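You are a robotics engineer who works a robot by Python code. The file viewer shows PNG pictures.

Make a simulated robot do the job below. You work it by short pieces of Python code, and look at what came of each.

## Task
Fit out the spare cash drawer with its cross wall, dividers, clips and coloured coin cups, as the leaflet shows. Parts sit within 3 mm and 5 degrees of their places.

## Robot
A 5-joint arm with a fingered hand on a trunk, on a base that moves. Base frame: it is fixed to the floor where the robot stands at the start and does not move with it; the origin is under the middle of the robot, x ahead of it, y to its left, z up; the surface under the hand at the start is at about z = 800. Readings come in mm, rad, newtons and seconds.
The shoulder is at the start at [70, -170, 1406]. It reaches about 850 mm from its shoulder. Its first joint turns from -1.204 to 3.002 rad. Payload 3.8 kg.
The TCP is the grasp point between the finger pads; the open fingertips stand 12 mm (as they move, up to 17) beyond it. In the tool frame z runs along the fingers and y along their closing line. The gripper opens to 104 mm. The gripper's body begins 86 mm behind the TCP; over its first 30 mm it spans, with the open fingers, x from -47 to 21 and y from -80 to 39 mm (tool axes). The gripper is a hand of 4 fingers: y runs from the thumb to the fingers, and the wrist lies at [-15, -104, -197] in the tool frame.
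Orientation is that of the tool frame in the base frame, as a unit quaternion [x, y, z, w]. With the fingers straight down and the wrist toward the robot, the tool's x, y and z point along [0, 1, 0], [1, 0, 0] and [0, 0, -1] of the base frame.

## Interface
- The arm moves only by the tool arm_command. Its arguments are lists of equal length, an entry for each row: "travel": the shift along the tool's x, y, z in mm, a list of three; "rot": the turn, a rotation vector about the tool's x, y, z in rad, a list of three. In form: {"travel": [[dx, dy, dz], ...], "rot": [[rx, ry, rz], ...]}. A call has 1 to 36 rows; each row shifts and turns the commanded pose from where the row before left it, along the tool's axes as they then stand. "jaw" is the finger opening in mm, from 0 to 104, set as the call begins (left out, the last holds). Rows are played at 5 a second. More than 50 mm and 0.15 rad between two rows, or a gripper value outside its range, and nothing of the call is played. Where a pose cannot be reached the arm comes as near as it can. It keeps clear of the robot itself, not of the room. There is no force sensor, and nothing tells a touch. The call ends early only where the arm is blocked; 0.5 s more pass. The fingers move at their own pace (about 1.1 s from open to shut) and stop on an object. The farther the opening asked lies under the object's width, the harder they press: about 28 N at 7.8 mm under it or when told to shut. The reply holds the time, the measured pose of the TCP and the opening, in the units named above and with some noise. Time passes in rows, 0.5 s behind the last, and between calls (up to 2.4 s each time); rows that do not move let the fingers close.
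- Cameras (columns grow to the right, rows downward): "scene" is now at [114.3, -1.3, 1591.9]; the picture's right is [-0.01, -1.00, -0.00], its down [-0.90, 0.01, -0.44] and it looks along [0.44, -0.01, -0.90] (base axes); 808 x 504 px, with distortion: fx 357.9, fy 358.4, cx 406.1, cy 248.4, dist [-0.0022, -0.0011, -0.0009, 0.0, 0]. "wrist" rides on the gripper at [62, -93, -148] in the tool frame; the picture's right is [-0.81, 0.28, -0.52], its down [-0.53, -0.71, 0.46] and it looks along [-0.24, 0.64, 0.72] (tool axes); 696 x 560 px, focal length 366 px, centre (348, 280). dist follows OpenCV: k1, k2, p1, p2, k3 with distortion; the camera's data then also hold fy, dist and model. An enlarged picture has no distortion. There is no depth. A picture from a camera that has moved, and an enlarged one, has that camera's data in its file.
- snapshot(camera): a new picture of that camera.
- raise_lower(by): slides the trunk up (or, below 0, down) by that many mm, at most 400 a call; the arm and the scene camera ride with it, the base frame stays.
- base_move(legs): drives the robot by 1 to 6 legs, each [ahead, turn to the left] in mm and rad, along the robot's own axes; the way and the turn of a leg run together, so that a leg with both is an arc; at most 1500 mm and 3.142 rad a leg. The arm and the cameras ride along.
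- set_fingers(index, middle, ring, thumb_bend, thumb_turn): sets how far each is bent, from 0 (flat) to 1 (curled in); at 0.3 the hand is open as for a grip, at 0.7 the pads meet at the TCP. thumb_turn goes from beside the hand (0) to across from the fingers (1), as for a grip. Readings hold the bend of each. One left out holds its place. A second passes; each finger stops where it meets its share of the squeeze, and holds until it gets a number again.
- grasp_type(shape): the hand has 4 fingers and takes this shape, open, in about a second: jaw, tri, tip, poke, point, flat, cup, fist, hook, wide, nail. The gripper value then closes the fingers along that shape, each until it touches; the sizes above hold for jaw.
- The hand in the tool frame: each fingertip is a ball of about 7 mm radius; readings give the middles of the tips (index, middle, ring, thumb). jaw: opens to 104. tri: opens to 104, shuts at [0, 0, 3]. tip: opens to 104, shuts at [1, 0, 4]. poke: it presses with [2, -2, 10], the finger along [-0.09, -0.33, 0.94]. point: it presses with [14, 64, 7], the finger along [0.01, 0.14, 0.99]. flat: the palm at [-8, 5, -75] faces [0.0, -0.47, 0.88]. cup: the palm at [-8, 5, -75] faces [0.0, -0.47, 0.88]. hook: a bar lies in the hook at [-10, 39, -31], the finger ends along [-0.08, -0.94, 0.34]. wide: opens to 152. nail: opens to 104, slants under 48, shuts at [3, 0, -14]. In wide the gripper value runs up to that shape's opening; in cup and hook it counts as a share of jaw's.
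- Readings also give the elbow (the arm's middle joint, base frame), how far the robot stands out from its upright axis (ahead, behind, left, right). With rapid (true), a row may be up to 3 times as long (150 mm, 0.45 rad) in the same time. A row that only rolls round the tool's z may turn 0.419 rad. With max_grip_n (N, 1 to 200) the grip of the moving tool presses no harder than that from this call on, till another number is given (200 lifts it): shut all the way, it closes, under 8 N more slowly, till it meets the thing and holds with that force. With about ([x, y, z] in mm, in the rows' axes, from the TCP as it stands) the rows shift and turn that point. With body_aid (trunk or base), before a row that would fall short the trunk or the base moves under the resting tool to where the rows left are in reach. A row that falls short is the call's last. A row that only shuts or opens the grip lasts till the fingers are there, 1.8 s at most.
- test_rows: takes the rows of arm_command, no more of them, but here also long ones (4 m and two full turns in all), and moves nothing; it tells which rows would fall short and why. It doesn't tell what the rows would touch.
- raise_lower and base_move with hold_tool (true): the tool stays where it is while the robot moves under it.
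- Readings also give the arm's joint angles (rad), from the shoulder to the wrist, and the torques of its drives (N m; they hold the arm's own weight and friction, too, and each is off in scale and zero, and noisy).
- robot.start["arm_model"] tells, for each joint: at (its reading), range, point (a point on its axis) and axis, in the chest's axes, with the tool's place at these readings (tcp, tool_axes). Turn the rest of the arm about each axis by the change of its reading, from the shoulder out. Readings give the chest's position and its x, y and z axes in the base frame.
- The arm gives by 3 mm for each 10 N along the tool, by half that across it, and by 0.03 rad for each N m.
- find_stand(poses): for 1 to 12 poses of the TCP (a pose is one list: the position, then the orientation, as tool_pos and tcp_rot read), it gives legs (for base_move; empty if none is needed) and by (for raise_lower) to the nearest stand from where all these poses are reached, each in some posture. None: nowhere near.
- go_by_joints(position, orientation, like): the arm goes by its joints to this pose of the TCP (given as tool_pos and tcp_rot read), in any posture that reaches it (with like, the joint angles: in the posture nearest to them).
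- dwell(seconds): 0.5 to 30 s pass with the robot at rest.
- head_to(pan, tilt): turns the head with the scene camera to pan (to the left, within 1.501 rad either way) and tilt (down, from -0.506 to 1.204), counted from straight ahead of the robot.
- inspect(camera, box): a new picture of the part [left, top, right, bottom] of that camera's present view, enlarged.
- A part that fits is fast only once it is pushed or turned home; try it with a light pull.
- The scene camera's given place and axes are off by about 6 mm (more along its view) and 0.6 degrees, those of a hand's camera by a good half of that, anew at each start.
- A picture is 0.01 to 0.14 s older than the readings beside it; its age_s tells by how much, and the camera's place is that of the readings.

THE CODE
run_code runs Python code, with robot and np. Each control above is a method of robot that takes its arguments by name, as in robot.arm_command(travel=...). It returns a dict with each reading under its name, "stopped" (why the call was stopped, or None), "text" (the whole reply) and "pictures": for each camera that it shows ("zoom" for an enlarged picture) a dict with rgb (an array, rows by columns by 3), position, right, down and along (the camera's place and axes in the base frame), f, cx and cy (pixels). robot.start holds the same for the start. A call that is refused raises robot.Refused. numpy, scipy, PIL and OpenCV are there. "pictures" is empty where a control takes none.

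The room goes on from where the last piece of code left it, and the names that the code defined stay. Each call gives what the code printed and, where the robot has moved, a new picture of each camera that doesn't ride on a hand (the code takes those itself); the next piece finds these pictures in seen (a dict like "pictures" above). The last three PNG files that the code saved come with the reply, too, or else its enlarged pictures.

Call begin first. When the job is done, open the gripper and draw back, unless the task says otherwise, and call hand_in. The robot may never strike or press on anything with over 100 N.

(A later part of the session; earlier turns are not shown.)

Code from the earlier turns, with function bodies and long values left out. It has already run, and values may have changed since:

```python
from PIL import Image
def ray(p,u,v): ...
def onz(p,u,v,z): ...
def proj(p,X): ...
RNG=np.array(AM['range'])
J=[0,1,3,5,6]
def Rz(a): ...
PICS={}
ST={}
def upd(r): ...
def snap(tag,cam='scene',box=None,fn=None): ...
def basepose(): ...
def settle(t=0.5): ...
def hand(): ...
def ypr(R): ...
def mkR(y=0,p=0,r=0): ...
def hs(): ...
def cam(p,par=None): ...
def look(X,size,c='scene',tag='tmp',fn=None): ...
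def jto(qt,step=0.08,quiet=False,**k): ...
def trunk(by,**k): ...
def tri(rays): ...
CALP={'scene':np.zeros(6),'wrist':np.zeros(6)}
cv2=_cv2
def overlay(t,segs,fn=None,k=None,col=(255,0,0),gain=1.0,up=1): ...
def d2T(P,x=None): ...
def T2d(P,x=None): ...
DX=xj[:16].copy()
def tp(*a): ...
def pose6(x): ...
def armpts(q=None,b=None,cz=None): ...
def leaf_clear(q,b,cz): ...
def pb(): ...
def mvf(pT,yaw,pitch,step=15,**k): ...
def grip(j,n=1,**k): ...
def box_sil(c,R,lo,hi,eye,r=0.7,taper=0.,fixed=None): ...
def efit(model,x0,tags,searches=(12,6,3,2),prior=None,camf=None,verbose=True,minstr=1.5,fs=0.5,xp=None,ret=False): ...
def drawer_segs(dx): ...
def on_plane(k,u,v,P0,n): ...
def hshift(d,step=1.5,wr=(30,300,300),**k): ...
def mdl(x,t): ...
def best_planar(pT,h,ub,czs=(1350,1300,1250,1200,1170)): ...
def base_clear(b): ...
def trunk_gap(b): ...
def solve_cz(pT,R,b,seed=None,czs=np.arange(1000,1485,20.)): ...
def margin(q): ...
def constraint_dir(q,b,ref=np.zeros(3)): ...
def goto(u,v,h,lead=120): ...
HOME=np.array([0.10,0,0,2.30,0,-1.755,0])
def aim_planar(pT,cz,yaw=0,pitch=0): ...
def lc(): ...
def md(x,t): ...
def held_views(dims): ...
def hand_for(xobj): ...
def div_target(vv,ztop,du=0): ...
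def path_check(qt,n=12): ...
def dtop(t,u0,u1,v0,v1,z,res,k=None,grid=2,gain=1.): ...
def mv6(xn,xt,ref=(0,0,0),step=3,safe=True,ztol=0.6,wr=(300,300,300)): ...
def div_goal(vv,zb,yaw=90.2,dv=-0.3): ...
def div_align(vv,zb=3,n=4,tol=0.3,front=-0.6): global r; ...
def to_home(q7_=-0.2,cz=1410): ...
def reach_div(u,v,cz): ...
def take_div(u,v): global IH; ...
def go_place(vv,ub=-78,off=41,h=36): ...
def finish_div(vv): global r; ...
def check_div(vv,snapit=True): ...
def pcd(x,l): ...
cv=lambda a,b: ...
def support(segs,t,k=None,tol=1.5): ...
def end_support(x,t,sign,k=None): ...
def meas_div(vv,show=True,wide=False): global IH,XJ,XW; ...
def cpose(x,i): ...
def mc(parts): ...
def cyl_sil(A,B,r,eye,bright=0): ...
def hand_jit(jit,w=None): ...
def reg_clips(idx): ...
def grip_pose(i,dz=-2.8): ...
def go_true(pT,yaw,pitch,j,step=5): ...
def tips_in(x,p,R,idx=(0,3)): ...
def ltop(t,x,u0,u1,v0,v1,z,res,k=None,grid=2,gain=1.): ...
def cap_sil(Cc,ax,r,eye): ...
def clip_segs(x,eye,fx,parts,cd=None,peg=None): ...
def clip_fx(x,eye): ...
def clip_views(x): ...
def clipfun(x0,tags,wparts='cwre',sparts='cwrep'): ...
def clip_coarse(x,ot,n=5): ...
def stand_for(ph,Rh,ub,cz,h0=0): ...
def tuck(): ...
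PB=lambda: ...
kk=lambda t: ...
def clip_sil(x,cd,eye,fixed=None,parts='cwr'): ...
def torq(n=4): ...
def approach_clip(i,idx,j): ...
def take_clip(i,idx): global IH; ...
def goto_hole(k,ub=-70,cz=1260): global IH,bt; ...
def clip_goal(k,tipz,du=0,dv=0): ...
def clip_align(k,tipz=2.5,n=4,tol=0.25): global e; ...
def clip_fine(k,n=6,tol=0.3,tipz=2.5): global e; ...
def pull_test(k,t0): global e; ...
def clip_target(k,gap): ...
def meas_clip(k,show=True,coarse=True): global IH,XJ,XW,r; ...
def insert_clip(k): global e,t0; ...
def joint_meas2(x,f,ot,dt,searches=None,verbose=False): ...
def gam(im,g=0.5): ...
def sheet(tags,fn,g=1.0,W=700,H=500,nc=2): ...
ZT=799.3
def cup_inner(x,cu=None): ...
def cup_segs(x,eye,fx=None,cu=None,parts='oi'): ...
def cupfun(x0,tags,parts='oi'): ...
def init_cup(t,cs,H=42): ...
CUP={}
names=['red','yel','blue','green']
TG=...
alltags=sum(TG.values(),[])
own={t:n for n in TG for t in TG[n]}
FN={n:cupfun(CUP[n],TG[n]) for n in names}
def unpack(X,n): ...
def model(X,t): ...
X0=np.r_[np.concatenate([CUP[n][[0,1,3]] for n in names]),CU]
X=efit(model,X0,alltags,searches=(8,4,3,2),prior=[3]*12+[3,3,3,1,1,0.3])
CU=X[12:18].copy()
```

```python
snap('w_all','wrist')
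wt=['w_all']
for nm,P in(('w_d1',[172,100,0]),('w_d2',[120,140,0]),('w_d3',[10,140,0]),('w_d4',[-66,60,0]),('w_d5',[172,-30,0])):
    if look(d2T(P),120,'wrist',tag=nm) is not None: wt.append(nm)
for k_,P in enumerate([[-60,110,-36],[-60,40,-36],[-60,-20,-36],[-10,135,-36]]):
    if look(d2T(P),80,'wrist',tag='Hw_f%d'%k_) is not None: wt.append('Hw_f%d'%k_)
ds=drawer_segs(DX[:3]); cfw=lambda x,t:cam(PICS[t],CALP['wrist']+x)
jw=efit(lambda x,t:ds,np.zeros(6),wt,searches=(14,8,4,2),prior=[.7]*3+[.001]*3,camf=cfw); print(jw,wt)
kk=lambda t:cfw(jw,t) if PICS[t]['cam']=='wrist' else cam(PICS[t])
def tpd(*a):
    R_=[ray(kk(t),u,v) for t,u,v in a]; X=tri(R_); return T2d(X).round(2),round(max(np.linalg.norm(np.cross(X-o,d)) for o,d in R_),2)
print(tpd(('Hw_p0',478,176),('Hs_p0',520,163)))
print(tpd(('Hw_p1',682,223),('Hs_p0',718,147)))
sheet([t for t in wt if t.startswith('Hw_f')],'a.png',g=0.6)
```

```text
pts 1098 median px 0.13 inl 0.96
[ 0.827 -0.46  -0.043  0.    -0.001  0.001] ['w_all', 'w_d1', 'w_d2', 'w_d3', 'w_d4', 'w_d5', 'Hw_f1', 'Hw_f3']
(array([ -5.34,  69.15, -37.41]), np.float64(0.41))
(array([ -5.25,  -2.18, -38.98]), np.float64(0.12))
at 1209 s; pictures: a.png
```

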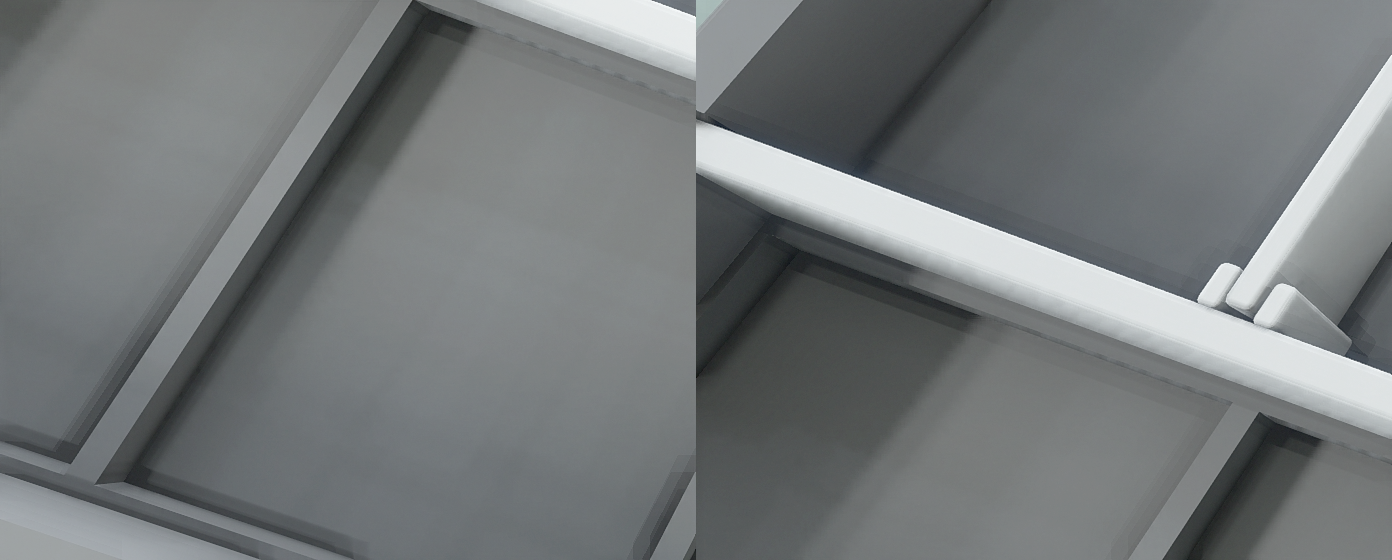

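```python
def ond(t,u,v,z): return T2d(onz(kk(t),u,v,DX[3]+z)).round(2)
print(DX)
for z in(-38,-39,-40):
    print(z,'back',ond('Hw_f1',416,1,z),'front R',ond('Hw_f1',96,484,z),'front L',ond('Hw_f1',71,463,z),'back p0',ond('Hw_p0',478,176,z),ond('Hw_p0',455,168,z),'p1',ond('Hw_p1',682,223,z),ond('Hw_p1',662,214,z))
for z in(-48,-52,-54,-56):
    print(z,'floor back',ond('Hw_f1',430,14,z),'floor front',ond('Hw_f1',124,481,z))
def pocket_segs(p,ks=range(4)):
    zt,ub,uf,hw,pitch=p[:5]; out=[]
    for k_ in ks:
        v=(1.5-k_)*pitch; cs=[(uf,v-hw),(ub,v-hw),(ub,v+hw),(uf,v+hw)]
        out+=[(d2T([*cs[i],zt]),d2T([*cs[(i+1)%4],zt]),0) for i in range(4)]
    return out
PK=np.array([-38.5,-5.3,-64.5,33.6,71.4])
ptags=['Hs_p0','Hs_p2','Hw_p0','Hw_p1','Hw_p2','Hw_f1']
sides=lambda p:[s for i,s in enumerate(pocket_segs(p)) if i%4 in(0,2) and i not in(2,12)]
PK=efit(lambda x,t:sides(x),PK,ptags,searches=(5,3,2),prior=[2,.01,.01,1,1],camf=lambda x,t:kk(t)); print(PK)
Image.fromarray(np.hstack([overlay(t,pocket_segs(PK),k=kk(t),gain=1.8) for t in('Hw_f1','Hw_f3')])).save('a.png')
overlay('Hs_p2',pocket_segs(PK),fn='b.png',gain=1.8,up=2)
```

```text
[347.532 191.883  -0.194 859.281 150.68  142.506 189.016 162.569   2.826 148.501   2.322 167.544  71.516 176.637   4.213 -66.556]
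-38 back [ -5.32  69.38 -38.  ] front R [-64.97  69.76 -38.  ] front L [-63.85  73.93 -38.  ] back p0 [ -5.17  69.7  -38.  ] [ -5.22  73.74 -38.  ] p1 [ -5.29  -2.13 -38.  ] [ -5.06   1.63 -38.  ]
-39 back [ -5.28  69.63 -39.  ] front R [-65.07  70.01 -39.  ] front L [-63.94  74.19 -39.  ] back p0 [ -5.13  69.95 -39.  ] [ -5.18  74.   -39.  ] p1 [ -5.24  -2.06 -39.  ] [ -5.01   1.72 -39.  ]
-40 back [ -5.23  69.88 -40.  ] front R [-65.17  70.26 -40.  ] front L [-64.04  74.45 -40.  ] back p0 [ -5.08  70.2  -40.  ] [ -5.13  74.26 -40.  ] p1 [ -5.2   -1.98 -40.  ] [ -4.97   1.81 -40.  ]
-48 floor back [ -5.78  69.08 -48.  ] floor front [-64.82  69.4  -48.  ]
-52 floor back [ -5.61  70.06 -52.  ] floor front [-65.21  70.37 -52.  ]
-54 floor back [ -5.52  70.54 -54.  ] floor front [-65.4   70.86 -54.  ]
-56 floor back [ -5.43  71.03 -56.  ] floor front [-65.6   71.35 -56.  ]
pts 1115 median px 0.06 inl 0.98
[-37.306  -5.3   -64.5    33.913  71.784]
at 1209 s; pictures: a.png, b.png
```

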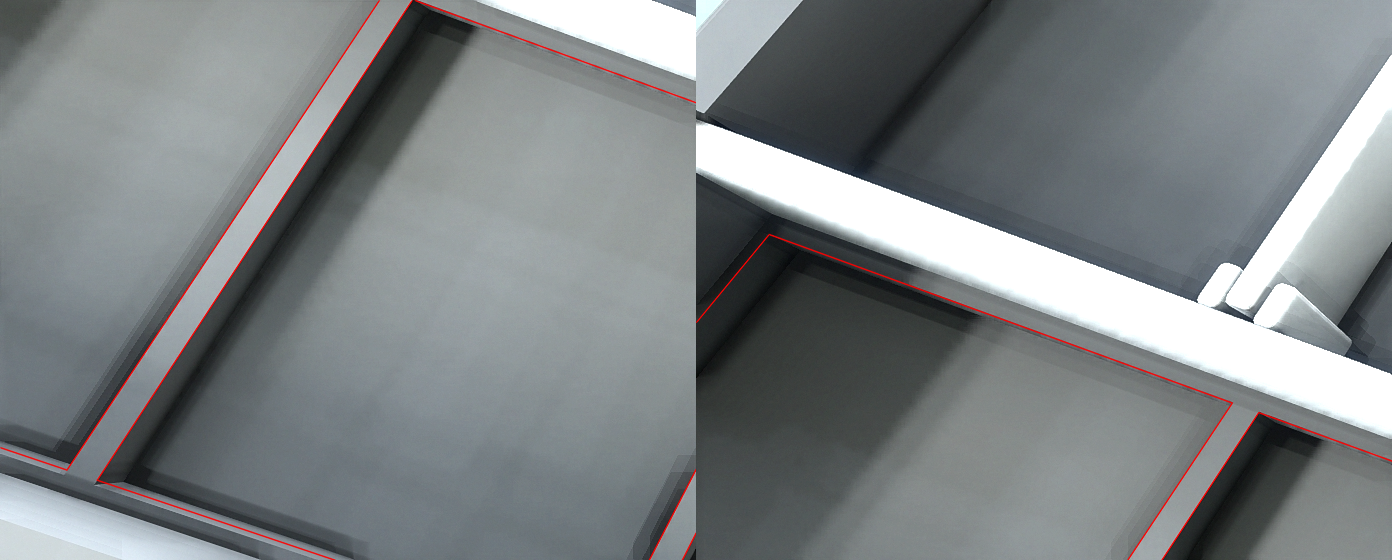

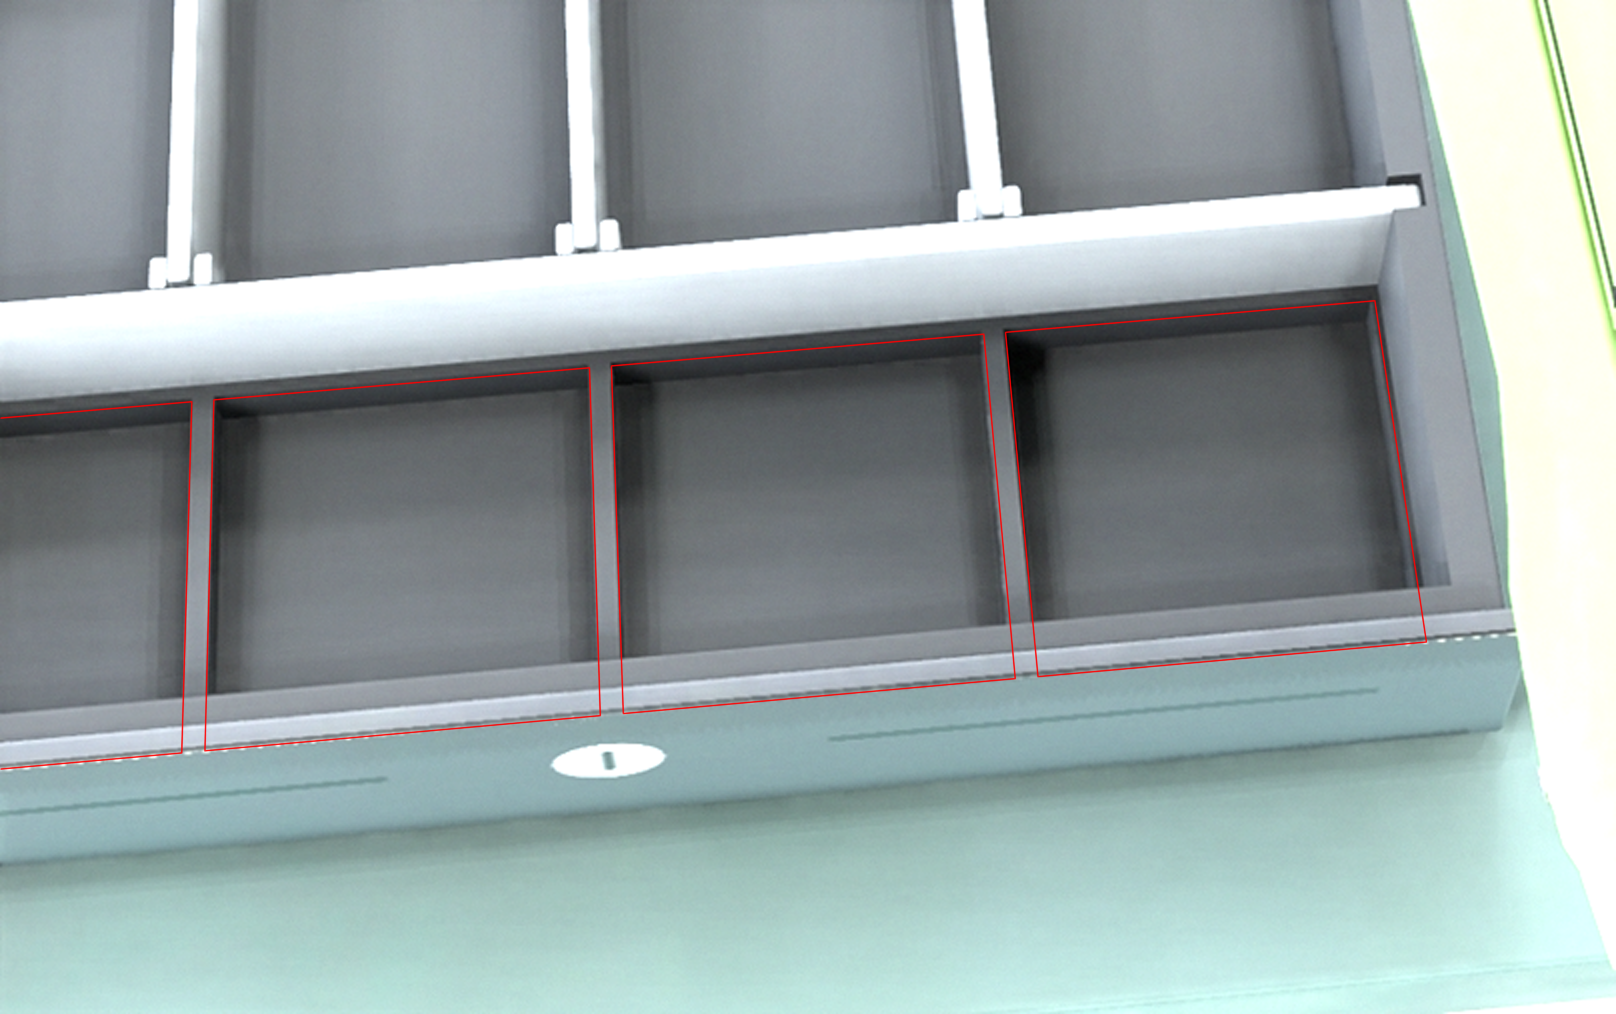

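```python
PU=-35.15; PV=[107.4,35.8,-35.8,-107.4]; PZ=-49.0
def cup_target(k,up=0,yaw=90): return np.r_[d2T([PU,PV[k],PZ+CU[2]+up]),DX[2]+yaw,0,0]
print(RNG[J], HOME)
for ub in(-200,-160,-120):
  for off in(41,80,120):
    for h in(25,36,50):
        b=np.array([ub,192+PV[0]+off,np.radians(h)]); pT=np.r_[d2T([PU,PV[0],-13])]
        s=solve_cz(pT,mkR(90,0,0),b,czs=np.arange(1000,1485,10.))
        if s:
            cz,qt=s[0]; A_,p,R=armpts(qt,b,cz); n=constraint_dir(qt,b)
            print(ub,off,h,round(cz),qt[J].round(2),round(margin(qt),2),'elbow',A_[3].round(),'base',round(base_clear(b)),n.round(2))
```

```text
[[-1.152  2.967]
 [-0.401  2.566]
 [ 0.035  2.513]
 [-2.007  2.007]
 [-3.002  3.002]] [ 0.1    0.     0.     2.3    0.    -1.755  0.   ]
-200 41 25 1073 [-0.61  2.32  1.98  0.44  1.48] 0.24 elbow [ 182.   58. 1247.] base 226 [-0.49 -0.82  0.31 -0.76 -1.54 -0.94]
-200 41 36 1225 [-0.92  1.96  1.89  0.24  1.19] 0.23 elbow [ 238.   62. 1279.] base 201 [-0.38 -0.59  0.71 -0.81 -0.98 -0.46]
-200 41 50 1315 [-1.05  1.57  1.71  0.25  0.98] 0.11 elbow [ 244.   79. 1290.] base 232 [-0.29 -0.41  0.86 -0.18 -1.23 -0.64]
-200 80 25 1144 [-0.78  2.19  1.91  0.39  1.3 ] 0.37 elbow [ 196.   73. 1265.] base 209 [-0.53 -0.68  0.51 -1.11 -1.39 -0.72]
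-200 80 36 1253 [-0.98  1.87  1.8   0.31  1.08] 0.17 elbow [ 227.   80. 1284.] base 201 [-0.41 -0.49  0.77 -0.88 -1.11 -0.5 ]
-200 80 50 1331 [-1.08  1.5   1.62  0.35  0.91] 0.08 elbow [ 230.  102. 1295.] base 229 [-0.33 -0.31  0.89 -0.29 -1.53 -0.8 ]
-200 120 25 1188 [-0.88  2.09  1.82  0.43  1.17] 0.27 elbow [ 195.   92. 1274.] base 192 [-0.56 -0.55  0.62 -1.35 -1.36 -0.62]
-200 120 36 1275 [-1.03  1.79  1.71  0.39  0.99] 0.12 elbow [ 215.  102. 1288.] base 200 [-0.44 -0.38  0.81 -1.01 -1.3  -0.58]
-200 120 50 1343 [-1.1   1.44  1.52  0.45  0.84] 0.05 elbow [ 216.  128. 1297.] base 225 [-0.37 -0.21  0.91 -0.47 -1.82 -0.97]
-160 41 25 1120 [-0.69  2.26  2.11  0.25  1.39] 0.3 elbow [ 232.   48. 1268.] base 189 [-0.38 -0.82  0.42 -0.4  -1.07 -0.64]
-160 41 36 1242 [-0.96  1.9   2.    0.11  1.12] 0.19 elbow [ 272.   49. 1282.] base 169 [-0.26 -0.62  0.74 -0.42 -0.63 -0.29]
-160 41 50 1326 [-1.07  1.51  1.82  0.15  0.91] 0.08 elbow [ 271.   64. 1290.] base 192 [-0.19 -0.45  0.88  0.16 -1.01 -0.56]
-160 80 25 1179 [-0.84  2.13  2.03  0.24  1.22] 0.31 elbow [ 236.   61. 1278.] base 173 [-0.42 -0.69  0.59 -0.73 -0.99 -0.49]
-160 80 36 1271 [-1.02  1.81  1.91  0.19  1.01] 0.13 elbow [ 258.   66. 1288.] base 162 [-0.3  -0.52  0.8  -0.51 -0.82 -0.36]
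-160 80 50 1344 [-1.1   1.44  1.72  0.25  0.83] 0.05 elbow [ 255.   87. 1297.] base 189 [-0.23 -0.35  0.91  0.02 -1.35 -0.76]
-160 120 25 1219 [-0.93  2.03  1.93  0.3   1.09] 0.22 elbow [ 229.   78. 1284.] base 156 [-0.45 -0.57  0.69 -0.97 -1.02 -0.44]
-160 120 36 1294 [-1.07  1.73  1.8   0.28  0.92] 0.09 elbow [ 242.   88. 1294.] base 161 [-0.34 -0.41  0.85 -0.66 -1.05 -0.47]
-160 120 50 1357 [-1.13  1.38  1.62  0.36  0.77] 0.02 elbow [ 240.  114. 1302.] base 185 [-0.27 -0.25  0.93 -0.2  -1.69 -0.95]
-120 41 25 1149 [-0.76  2.21  2.23  0.08  1.32] 0.28 elbow [ 276.   37. 1275.] base 153 [-0.27 -0.83  0.49 -0.04 -0.65 -0.4 ]
-120 41 36 1253 [-1.    1.84  2.11 -0.01  1.05] 0.16 elbow [ 304.   35. 1278.] base 137 [-0.15 -0.65  0.75 -0.01 -0.31 -0.14]
-120 41 50 1332 [-1.1   1.44  1.92  0.05  0.84] 0.05 elbow [ 295.   49. 1286.] base 152 [-0.08 -0.48  0.87  0.5  -0.81 -0.51]
-120 80 25 1203 [-0.9   2.07  2.13  0.11  1.14] 0.25 elbow [ 273.   47. 1281.] base 137 [-0.31 -0.71  0.63 -0.33 -0.63 -0.3 ]
-120 80 36 1283 [-1.06  1.74  2.01  0.08  0.94] 0.09 elbow [ 285.   51. 1286.] base 122 [-0.19 -0.55  0.81 -0.12 -0.56 -0.26]
-120 80 50 1352 [-1.13  1.37  1.82  0.16  0.76] 0.02 elbow [ 277.   72. 1296.] base 149 [-0.13 -0.39  0.91  0.32 -1.21 -0.74]
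-120 120 25 1241 [-0.99  1.96  2.02  0.18  1.  ] 0.16 elbow [ 261.   64. 1288.] base 120 [-0.34 -0.59  0.73 -0.58 -0.72 -0.29]
-120 120 36 1307 [-1.1   1.66  1.9   0.18  0.84] 0.05 elbow [ 267.   74. 1294.] base 121 [-0.24 -0.45  0.86 -0.31 -0.84 -0.4 ]
at 1209 s; pictures: none, as the robot has not moved
```

```python
upd(robot.base_move(legs=[[-220.0,0.0]])); settle(); pb()
goto(-165,192+PV[0]+35,35,lead=120)
b=basepose(); pT=np.r_[d2T([PU,PV[0],-13])]
cz,qt=solve_cz(pT,mkR(90,0,0),b,czs=np.arange(1000,1485,10.))[0]; print(cz,qt)
P,l=path_check(qt); assert P[:,2].min()>960 and l>25
jto(qt); upd(robot.head_to(pan=-0.7,tilt=1.0)); settle(); hs()
upd(robot.grasp_type(shape='tri')); grip(12)
p,R=hand(); look(p+[0,0,15],110,'scene',tag='F_tri12',fn='a.png'); look(p+[0,0,15],110,'wrist',tag='Fw_tri12',fn='b.png')
```

```text
base [-283.8   88.8] 14.83
base [-163.8  335.6] 35.04
1228.8737629451095 [-0.933  1.953  0.     2.009  0.     0.121  1.163]
path: tcp min [ 293.  280. 1028.] max [ 421.  481. 1072.] leaflet gap 244
hand T [ 313.4  297.3 1026.9] ypr [89.79  0.1  -0.11] open 32.9 q [-0.934  1.951  2.012  0.113  1.164] base [-163.7  335.4] 35.03 chest z 1410.2
hand T [ 313.4  297.3 1027. ] ypr [89.78  0.1  -0.11] open 32.9 q [-0.934  1.951  2.014  0.113  1.164] base [-163.6  335.4] 35.03 chest z 1410.2
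open 14.4 [0.66, 0.66, 0.95, 0.64, 1.0] [[7.5, 13.3, 4.0], [-9.5, 12.8, 3.5], [-24.6, -6.7, -55.2], [-0.3, -14.3, 3.2]]
at 1240 s; pictures: scene, a.png, b.png
```

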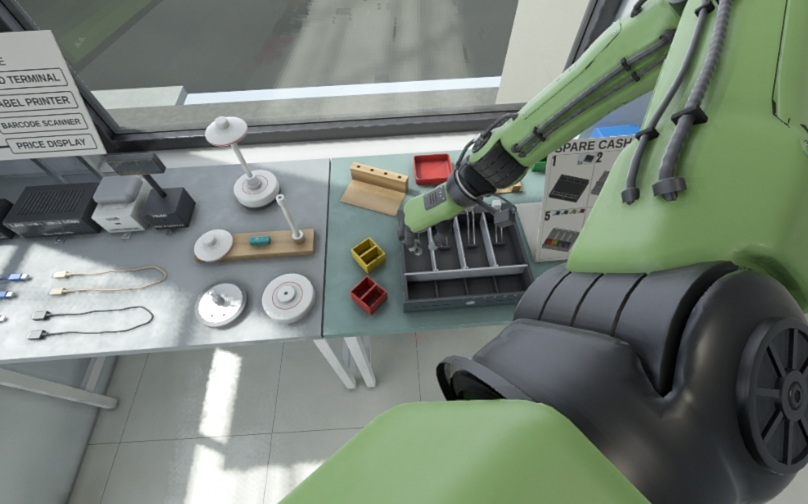

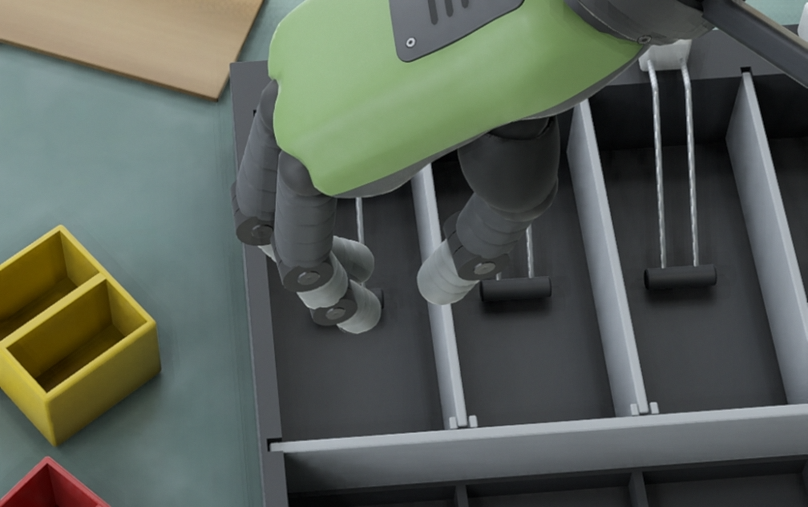

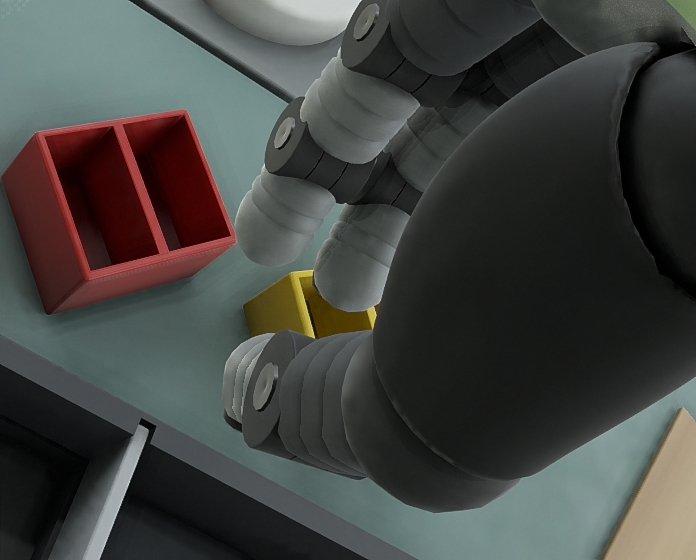

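```python
def intool(X): p,R=hand(); return (R.T@(X-p)).round(1)
for nm,a,b_ in(('DIP',(331,314),(286,132)),('PIP',(307,277),(367,21)),('TIP',(484,268),(266,387))):
    X,e_=tp(('F_tri12',*a),('Fw_tri12',*b_)); print(nm,intool(X),round(e_,1))
def side_view(t,x,fn=None,s=8):
    p,R=hand(); k_=cam(PICS[t]); Y,Z=np.meshgrid(np.arange(55,-55,-1/s),np.arange(-50,20,1/s))
    P=p+np.c_[np.full(Y.size,x),Y.ravel(),Z.ravel()]@R.T; uv=proj(k_,P).reshape(*Y.shape,2).astype(np.float32)
    im=cv2.remap(PICS[t]['rgb'],uv[...,0],uv[...,1],cv2.INTER_CUBIC); im=gam(im,0.7)
    for y in range(-50,51,10): cv2.line(im,(int((55-y)*s),0),(int((55-y)*s),im.shape[0]),(255,255,0),1); cv2.putText(im,str(y),(int((55-y)*s)+2,12),0,0.45,(255,255,0))
    for z in range(-40,20,10): cv2.line(im,(0,int((z+50)*s)),(im.shape[1],int((z+50)*s)),(255,255,0),1); cv2.putText(im,str(z),(2,int((z+50)*s)-2),0,0.45,(255,255,0))
    return im
im1=side_view('F_tri12',14)
grip(4); p,R=hand(); look(p+[0,0,15],110,'scene',tag='F_tri4'); look(p+[0,0,15],110,'wrist',tag='Fw_tri4')
im2=side_view('F_tri4',14)
Image.fromarray(np.hstack([im1,im2])).save('a.png'); sheet(['F_tri4','Fw_tri4'],'b.png')
```

```text
DIP [16.6 24.1 -8.5] 0.4
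PIP [ 19.   31.5 -34. ] 0.3
TIP [  8.4 -23.7 -15.5] 0.4
open 4.1 [0.67, 0.69, 0.95, 0.68, 1.0] [[8.2, 9.1, 4.3], [-8.7, 8.8, 4.5], [-24.6, -6.7, -55.2], [0.0, -10.4, 2.8]]
at 1242 s; pictures: scene, a.png, b.png
```

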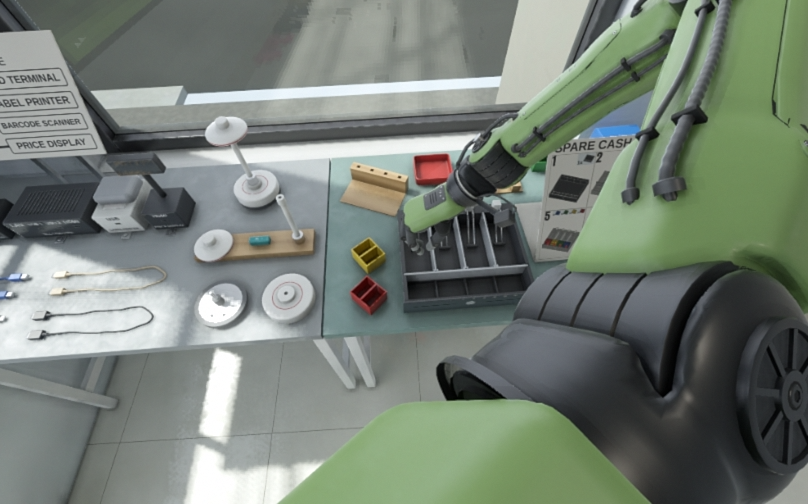

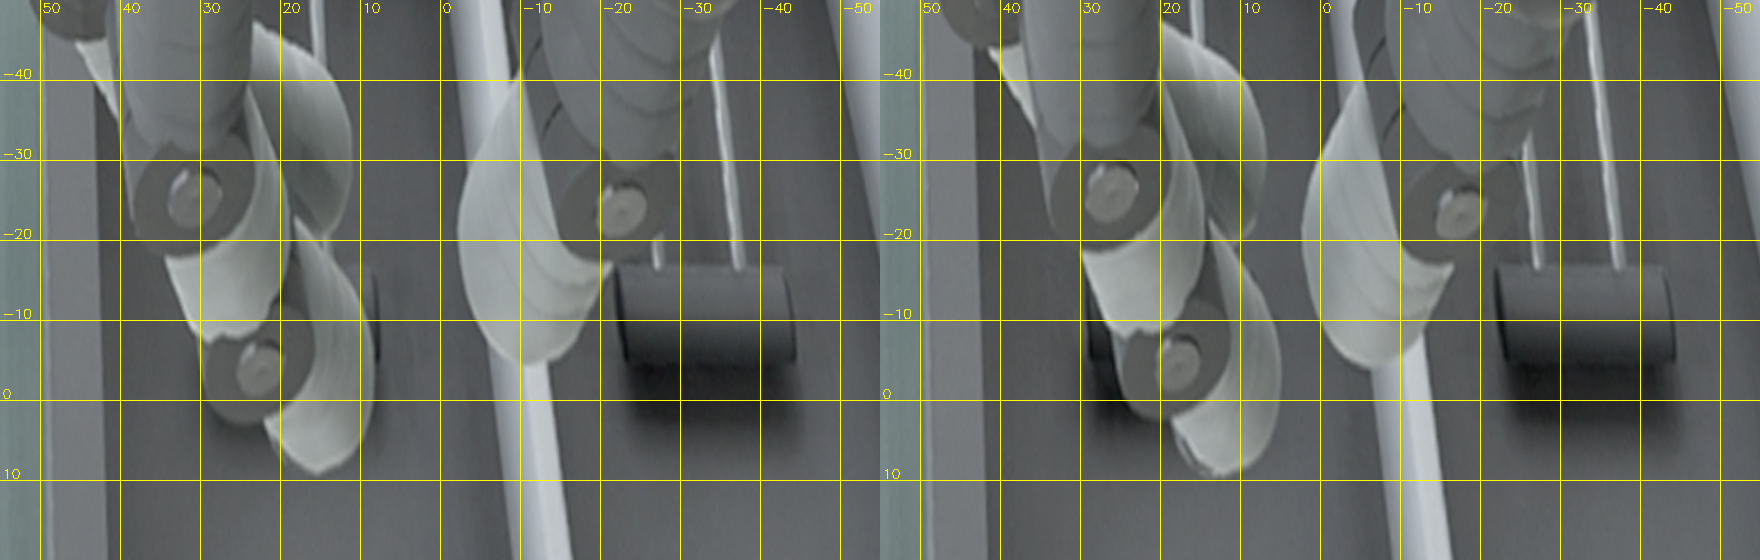

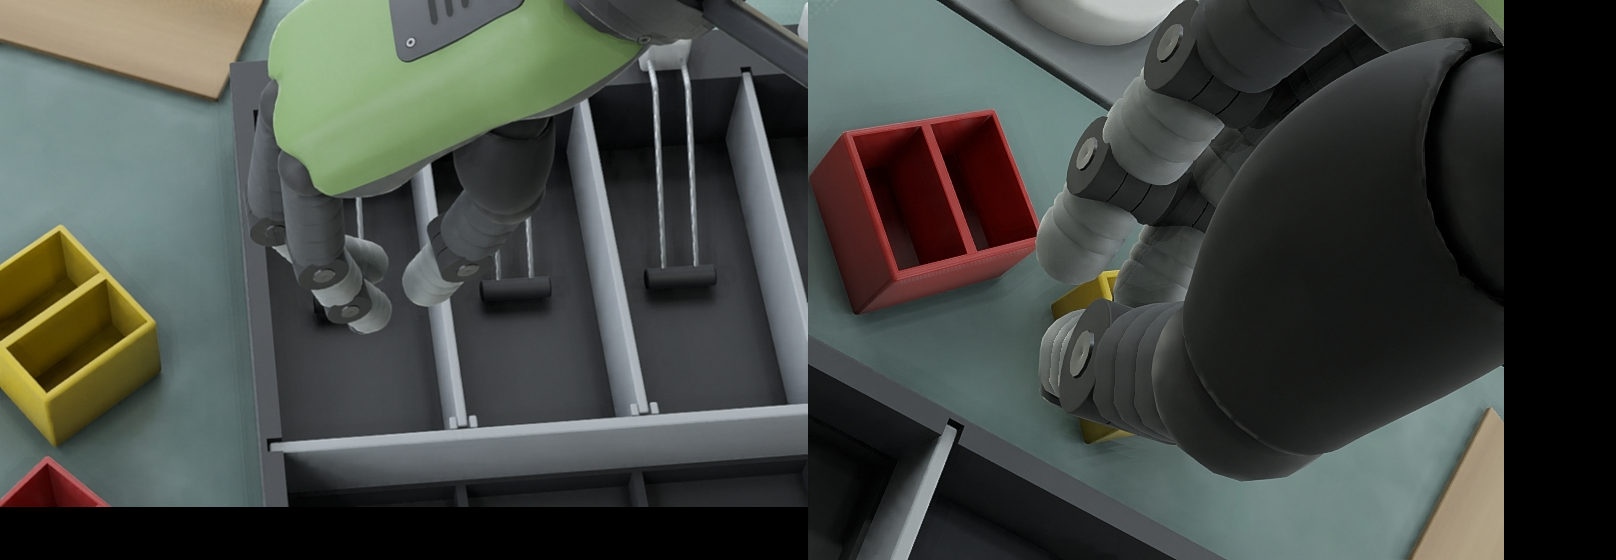

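```python
grip(12)
for pit in(5,-5):
    R=mkR(0,pit,0); print(pit,(R@[0,9,4.4])[2].round(2),(R@[0,-9.5,2.8])[2].round(2))
qh=HOME.copy(); P,l=path_check(qh); assert P[:,2].min()>960 and l>25
jto(qh); hs()
```

```text
open 11.6 [0.65, 0.66, 0.95, 0.65, 1.0] [[8.0, 13.4, 4.3], [-9.2, 12.9, 3.4], [-24.6, -6.7, -55.2], [-0.5, -13.1, 2.9]]
5 -5.17 -1.96
-5 -3.6 -3.62
path: tcp min [ 294.  275. 1027.] max [ 422.  468. 1067.] leaflet gap 240
hand T [ 294.7  466.6 1065.9] ypr [35.1  -0.01  0.06] open 11.6 q [ 0.101 -0.002  2.3   -1.754 -0.002] base [-164.1  334.7] 35.03 chest z 1409.6
hand T [ 294.7  466.6 1065.9] ypr [35.1  -0.01  0.06] open 11.6 q [ 0.101 -0.002  2.3   -1.754 -0.002] base [-164.1  334.7] 35.03 chest z 1409.6
at 1251 s; pictures: scene
```

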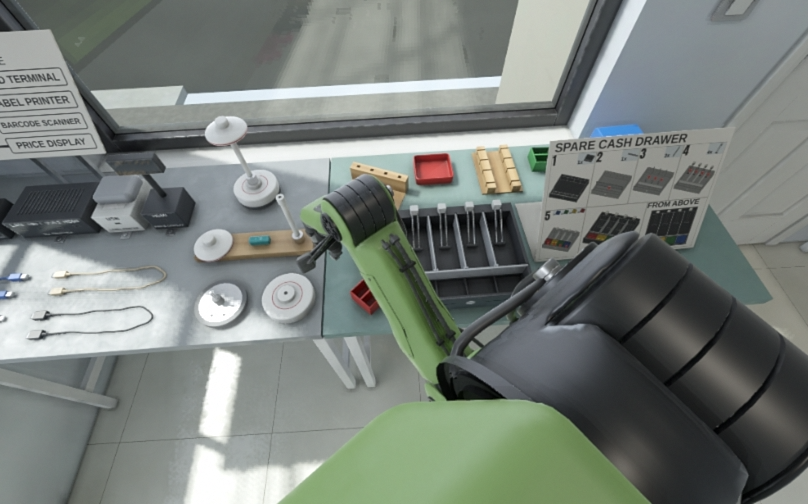

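```python
CPIT=-4.0
def cup_grip(n,up=0): 
    return CUP[n][:3]+[0,0,-4+up], mkR(CUP[n][3],CPIT,0)
for n in('red','yel','blue'):
  for ub,cz in((-130,1250),(-160,1250),(-60,1250),(-200,1250)):
    ph,Rh=cup_grip(n); q,bt,e_=stand_for(ph,Rh,ub,cz,h0=CUP[n][3]); A_,p,R=armpts(q,bt,cz)
    print(n,q[J].round(2),bt[:2].round(),np.degrees(bt[2]).round(1),round(e_,2),'elbow',A_[3].round(),round(base_clear(bt)),round(trunk_gap(bt)),leaf_clear(q,bt,cz).min().round())
n='red'; czp=1250; ph,Rh=cup_grip(n); q,bt,e_=stand_for(ph,Rh,-140,czp,h0=CUP[n][3])
upd(robot.base_move(legs=[[-120.0,0.0]])); settle()
goto(bt[0],bt[1],np.degrees(bt[2])); upd(robot.head_to(pan=-0.25,tilt=1.0)); settle(); hs()
```

```text
red [-0.01  0.    2.1  -1.38  0.  ] [-130.  205.] 44.1 0.0 elbow [ 57. 151. 910.] 216 182 306.0
red [ 0.11  0.    1.96 -1.36  0.  ] [-160.  176.] 44.1 0.0 elbow [ 55. 149. 916.] 258 212 309.0
red [-0.31  0.    2.37 -1.35  0.  ] [-60. 273.] 44.1 0.0 elbow [ 55. 149. 918.] 119 112 309.0
red [ 0.26  0.    1.76 -1.3   0.  ] [-200.  137.] 44.2 0.0 elbow [ 51. 145. 930.] 314 252 315.0
yel [ 0.27  0.    1.74 -1.3   0.  ] [-130.  212.] 35.7 0.0 elbow [124. 186. 931.] 220 191 275.0
yel [ 0.38  0.    1.58 -1.24  0.  ] [-160.  190.] 35.7 0.0 elbow [120. 183. 946.] 257 221 282.0
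yel [ 0.04  0.    2.05 -1.37  0.  ] [-60. 262.] 35.7 0.0 elbow [130. 190. 912.] 134 121 266.0
yel [ 0.53  0.    1.34 -1.15  0.  ] [-200.  162.] 35.7 0.0 elbow [115. 179. 971.] 307 261 294.0
blue [-0.12  0.    2.21 -1.38  0.  ] [-130.  -21.] -6.8 0.0 elbow [ -91. -196.  910.] 354 218 64.0
blue [-0.03  0.    2.12 -1.38  0.  ] [-160.  -17.] -6.8 0.0 elbow [ -92. -196.  910.] 375 248 64.0
blue [-0.34  0.    2.4  -1.34  0.  ] [-60. -29.] -6.8 0.0 elbow [ -96. -195.  920.] 304 148 64.0
blue [ 0.08  0.    1.99 -1.36  0.  ] [-200.  -12.] -6.8 0.0 elbow [ -94. -195.  914.] 404 288 64.0
base [-139.6  193.9] 44.14
hand T [ 291.4  398.5 1068.4] ypr [44.3  -0.14  0.03] open 11.6 q [ 0.101 -0.002  2.3   -1.754 -0.003] base [-139.5  193.8] 44.14 chest z 1409.7
at 1269 s; pictures: scene
```

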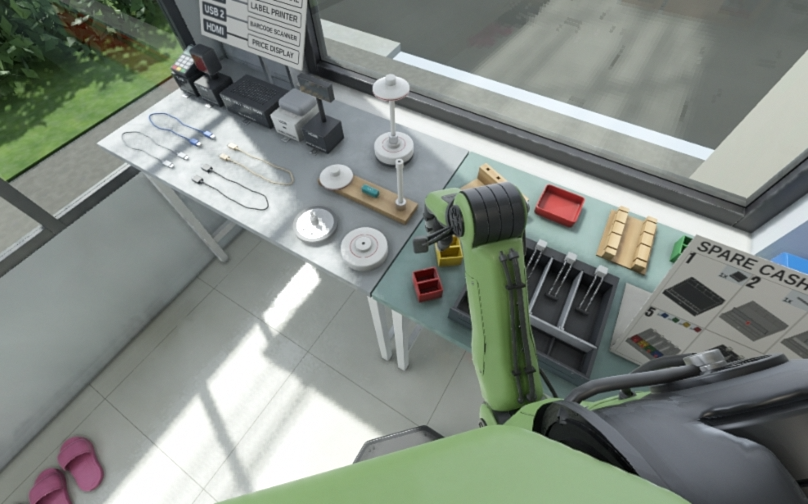

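```python
def reg_cup(n,show=True,scene=True):
    "wrist jitter from the cup at rest; the scene camera checks the cup's place"
    snap('w_all','wrist'); tg=['w_all']
    if look(CUP[n][:3]+[0,0,-12],115,'wrist',tag='w_c') is not None: tg.append('w_c')
    f=cupfun(CUP[n],tg); cf=lambda x,t:cam(PICS[t],CALP['wrist']+x); best=None
    for S in((8,4,2),(16,8,4,2)):
        j,k_=efit(lambda x,t:f(CUP[n],t),np.zeros(6),tg,searches=S,prior=[.7]*3+[.001]*3,camf=cf,verbose=False,ret=True)
        if best is None or k_>best[1]: best=(j,k_)
    j=best[0]; p,R=hand_jit(j); print('n',best[1],'jit',j[:3].round(2),'tips',tips_in(CUP[n],p,R,(0,1,3)),ypr(R).round(1))
    if show:
        ims=[overlay('w_c',f(CUP[n],'w_c'),k=cf(j,'w_c'),col=(255,255,255))]
        if look(CUP[n][:3]+[0,0,-5],115,'scene',tag='s_c') is not None:
            im=overlay('s_c',cupfun(CUP[n],['s_c'])(CUP[n],'s_c'),col=(255,255,255)); ims.append(np.pad(im,((0,560-im.shape[0]),(0,0),(0,0))))
        Image.fromarray(np.hstack(ims)).save('a.png')
    return j
ph,Rh=cup_grip(n)
mvf(ph+[0,0,ST['chest position'][2]-czp],CUP[n][3],CPIT)
trunk(czp+40-ST['chest position'][2]); hs()
j=reg_cup(n)
```

```text
resid [ 0. -0. -0.] [0.05 0.   0.  ]
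hand T [318.3 424.3 994.2] ypr [44.21 -3.72  0.03] open 11.6 q [ 0.031 -0.003  2.051 -1.37  -0.002] base [-139.4  193.8] 44.14 chest z 1409.7
hand T [318.5 425.  874.3] ypr [44.24 -3.8   0.14] open 11.6 q [ 0.028 -0.003  2.053 -1.367 -0.002] base [-138.6  194.7] 44.14 chest z 1290.8
n 514 jit [-0.23 -0.56  0.69] tips [array([14.2,  8. , 30.2]), array([13.7, -9.2, 31. ]), array([-12.3,  -0.5,  29.8])] [44.2 -3.7  0.2]
at 1273 s; pictures: scene, a.png
```

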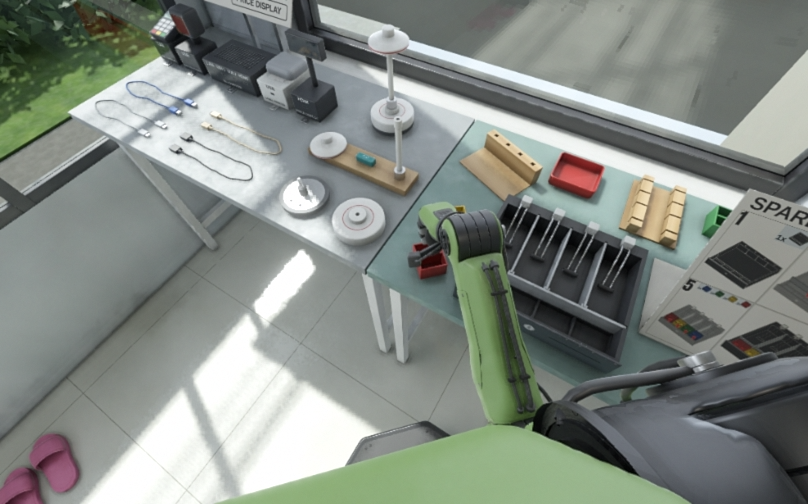

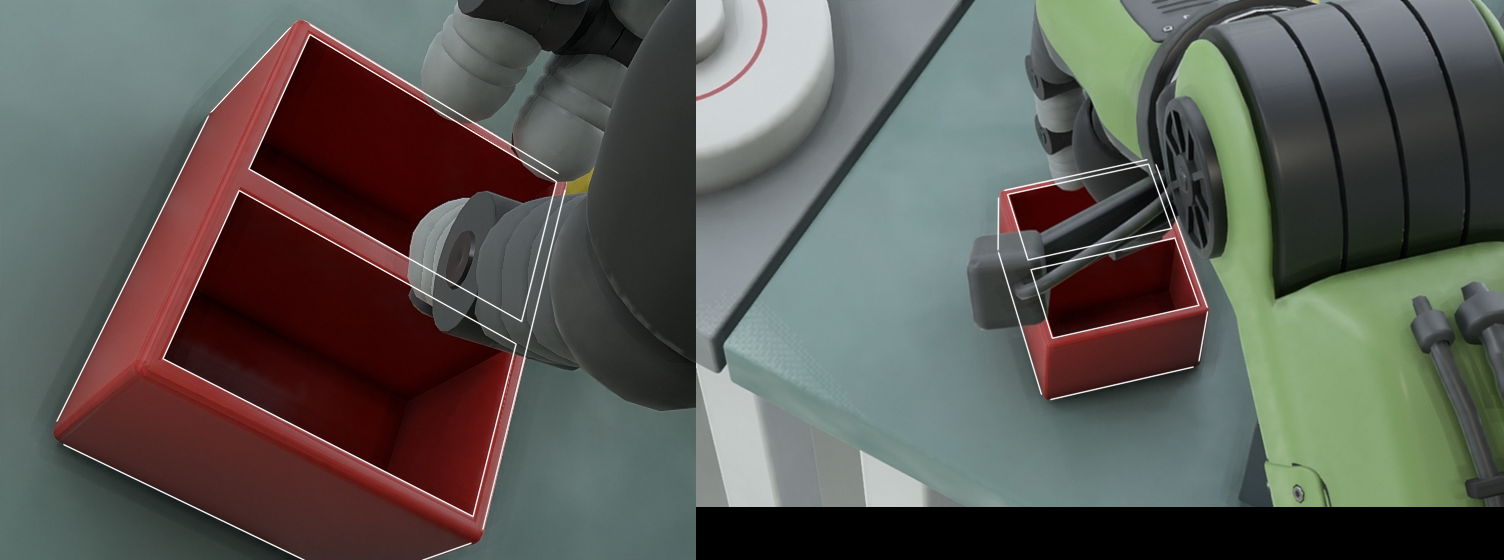

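```python
def tipmid(n,j):
    p,R=hand_jit(j); T=tips_in(CUP[n],p,R,(0,1,3)); return ((T[0]+T[1])/2+T[2])/2
def cup_descend(n,j,depth=8):
    m=tipmid(n,j)
    if np.abs(m[:2]).max()>0.6:
        d=Rz(np.radians(CUP[n][3]))@np.r_[-m[:2],0]; hshift(d+[0,0,-2],2); j=reg_cup(n,False); m=tipmid(n,j)
    trunk(-(m[2]-9)); j=reg_cup(n,False); m=tipmid(n,j); print('mid',m)
    assert np.abs(m[0])<1.8 and np.abs(m[1])<3
    trunk(-(m[2]+depth)); j=reg_cup(n); print('mid',tipmid(n,j)); return j
j=cup_descend(n,j)
```

```text
n 494 jit [ 0.27 -0.22  0.88] tips [array([13.3,  9.1, 28. ]), array([12.8, -8.2, 28.8]), array([-13.2,   0.5,  27.7])] [44.3 -3.8  0.2]
n 433 jit [ 0.1  -0.42  1.24] tips [array([12.7,  8.8,  8.7]), array([12.1, -8.4,  9.5]), array([-13.9,   0.2,   8.3])] [44.2 -3.7  0.2]
mid [-0.75  0.2   8.7 ]
n 154 jit [-0.55 -0.31 -1.69] tips [array([11.4,  9.8, -5.7]), array([10.9, -7.4, -4.9]), array([-15.1,   1.3,  -6.1])] [44.2 -3.9  0.2]
mid [-1.975  1.25  -5.7  ]
at 1277 s; pictures: scene, a.png
```

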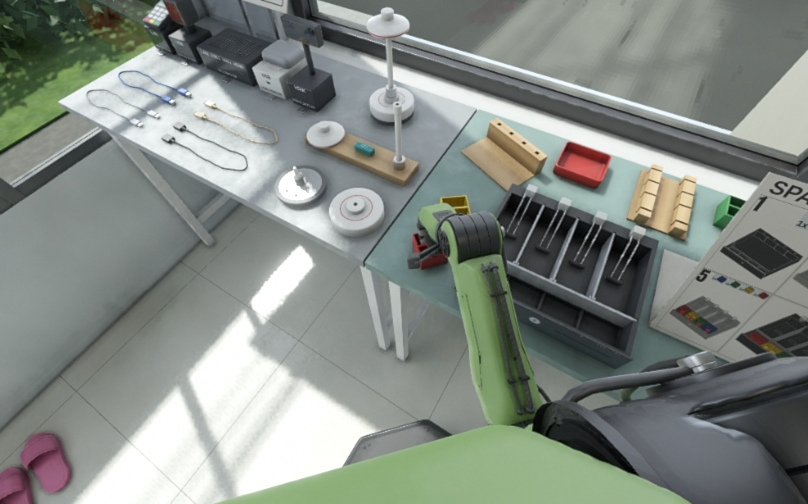

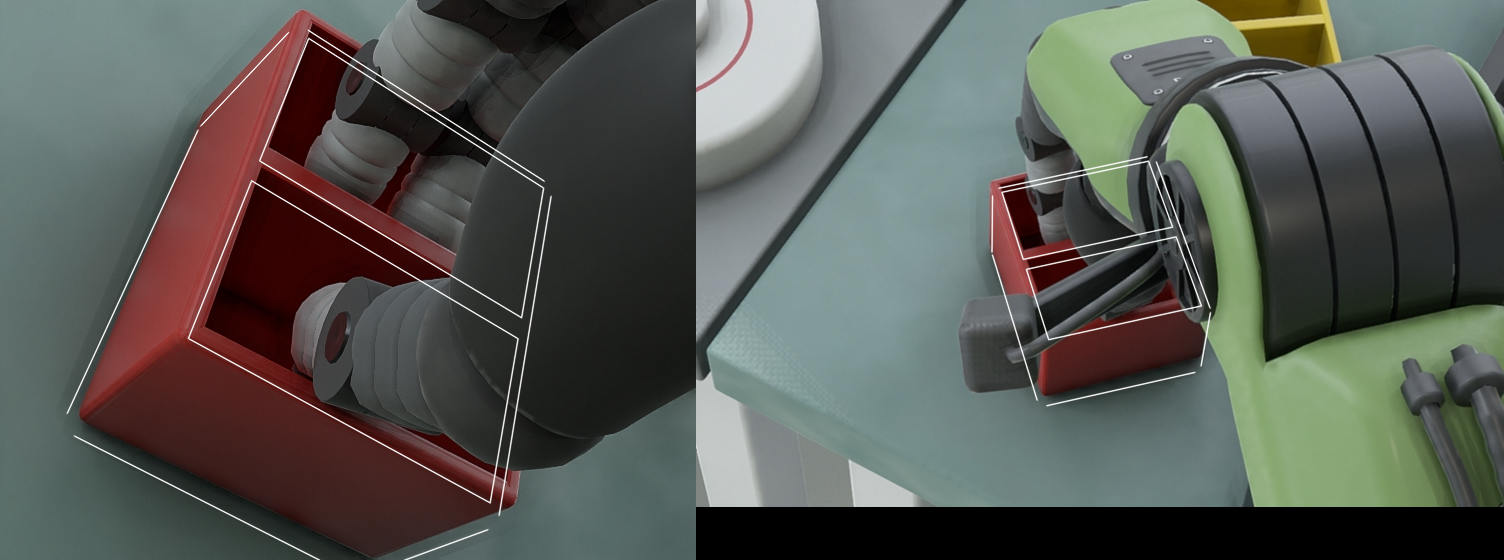

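```python
def refit_cup(n,x0=None,free=True,tags=('w_all','w_c','s_c'),starts=((0,0),(3,0),(-3,0),(0,3),(0,-3))):
    x0=CUP[n] if x0 is None else x0; best=None; tags=list(tags)
    cf=lambda x,t:cam(PICS[t],CALP['wrist']+x[6:12]) if PICS[t]['cam']=='wrist' else cam(PICS[t])
    for d in starts:
        x1=x0.copy(); x1[:3]+=Rz(np.radians(x0[3]))@np.r_[d,0]; f=cupfun(x1,tags)
        X,k_=efit(lambda x,t:f(x[:6],t),np.r_[x1,np.zeros(6)],tags,searches=(14,8,4,2),prior=[5,5,5 if free else .05,5]+[5 if free else .01]*2+[.7]*3+[.001]*3,camf=cf,verbose=False,ret=True)
        if best is None or k_>best[1]: best=(X,k_)
    X,k_=best; f=cupfun(X[:6],tags)
    ims=[overlay(t,f(X[:6],t),k=cf(X,t),col=(255,255,255)) for t in tags[1:3]]
    Image.fromarray(np.hstack([np.pad(im,((0,560-im.shape[0]),(0,0),(0,0))) for im in ims])).save('a.png')
    return X,k_
X,k_=refit_cup(n); print(k_,X[:6].round(2),X[6:9].round(2),Rz(np.radians(CUP[n][3])).T@(X[:3]-CUP[n][:3]))
p,R=hand_jit(X[6:12]); print(tips_in(X[:6],p,R,(0,1,3)),ST['fingertips'],ST['opening'],torq(2))
```

```text
532 [321.68 427.41 841.03  46.01  -0.21  -0.09] [-0.23 -0.17  0.42] [ 3.931 -0.887  0.752]
[array([ 9.3,  9.5, -7.8]), array([ 8.2, -7.6, -7. ]), array([-17.5,   1.9,  -8.1])] [[8.0, 13.4, 4.3], [-9.2, 12.9, 3.4], [-24.6, -6.7, -55.2], [-0.5, -13.1, 2.9]] 12.1 [ 9.79 -0.22  5.58  0.94 -0.02]
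at 1278 s; pictures: scene, a.png
```

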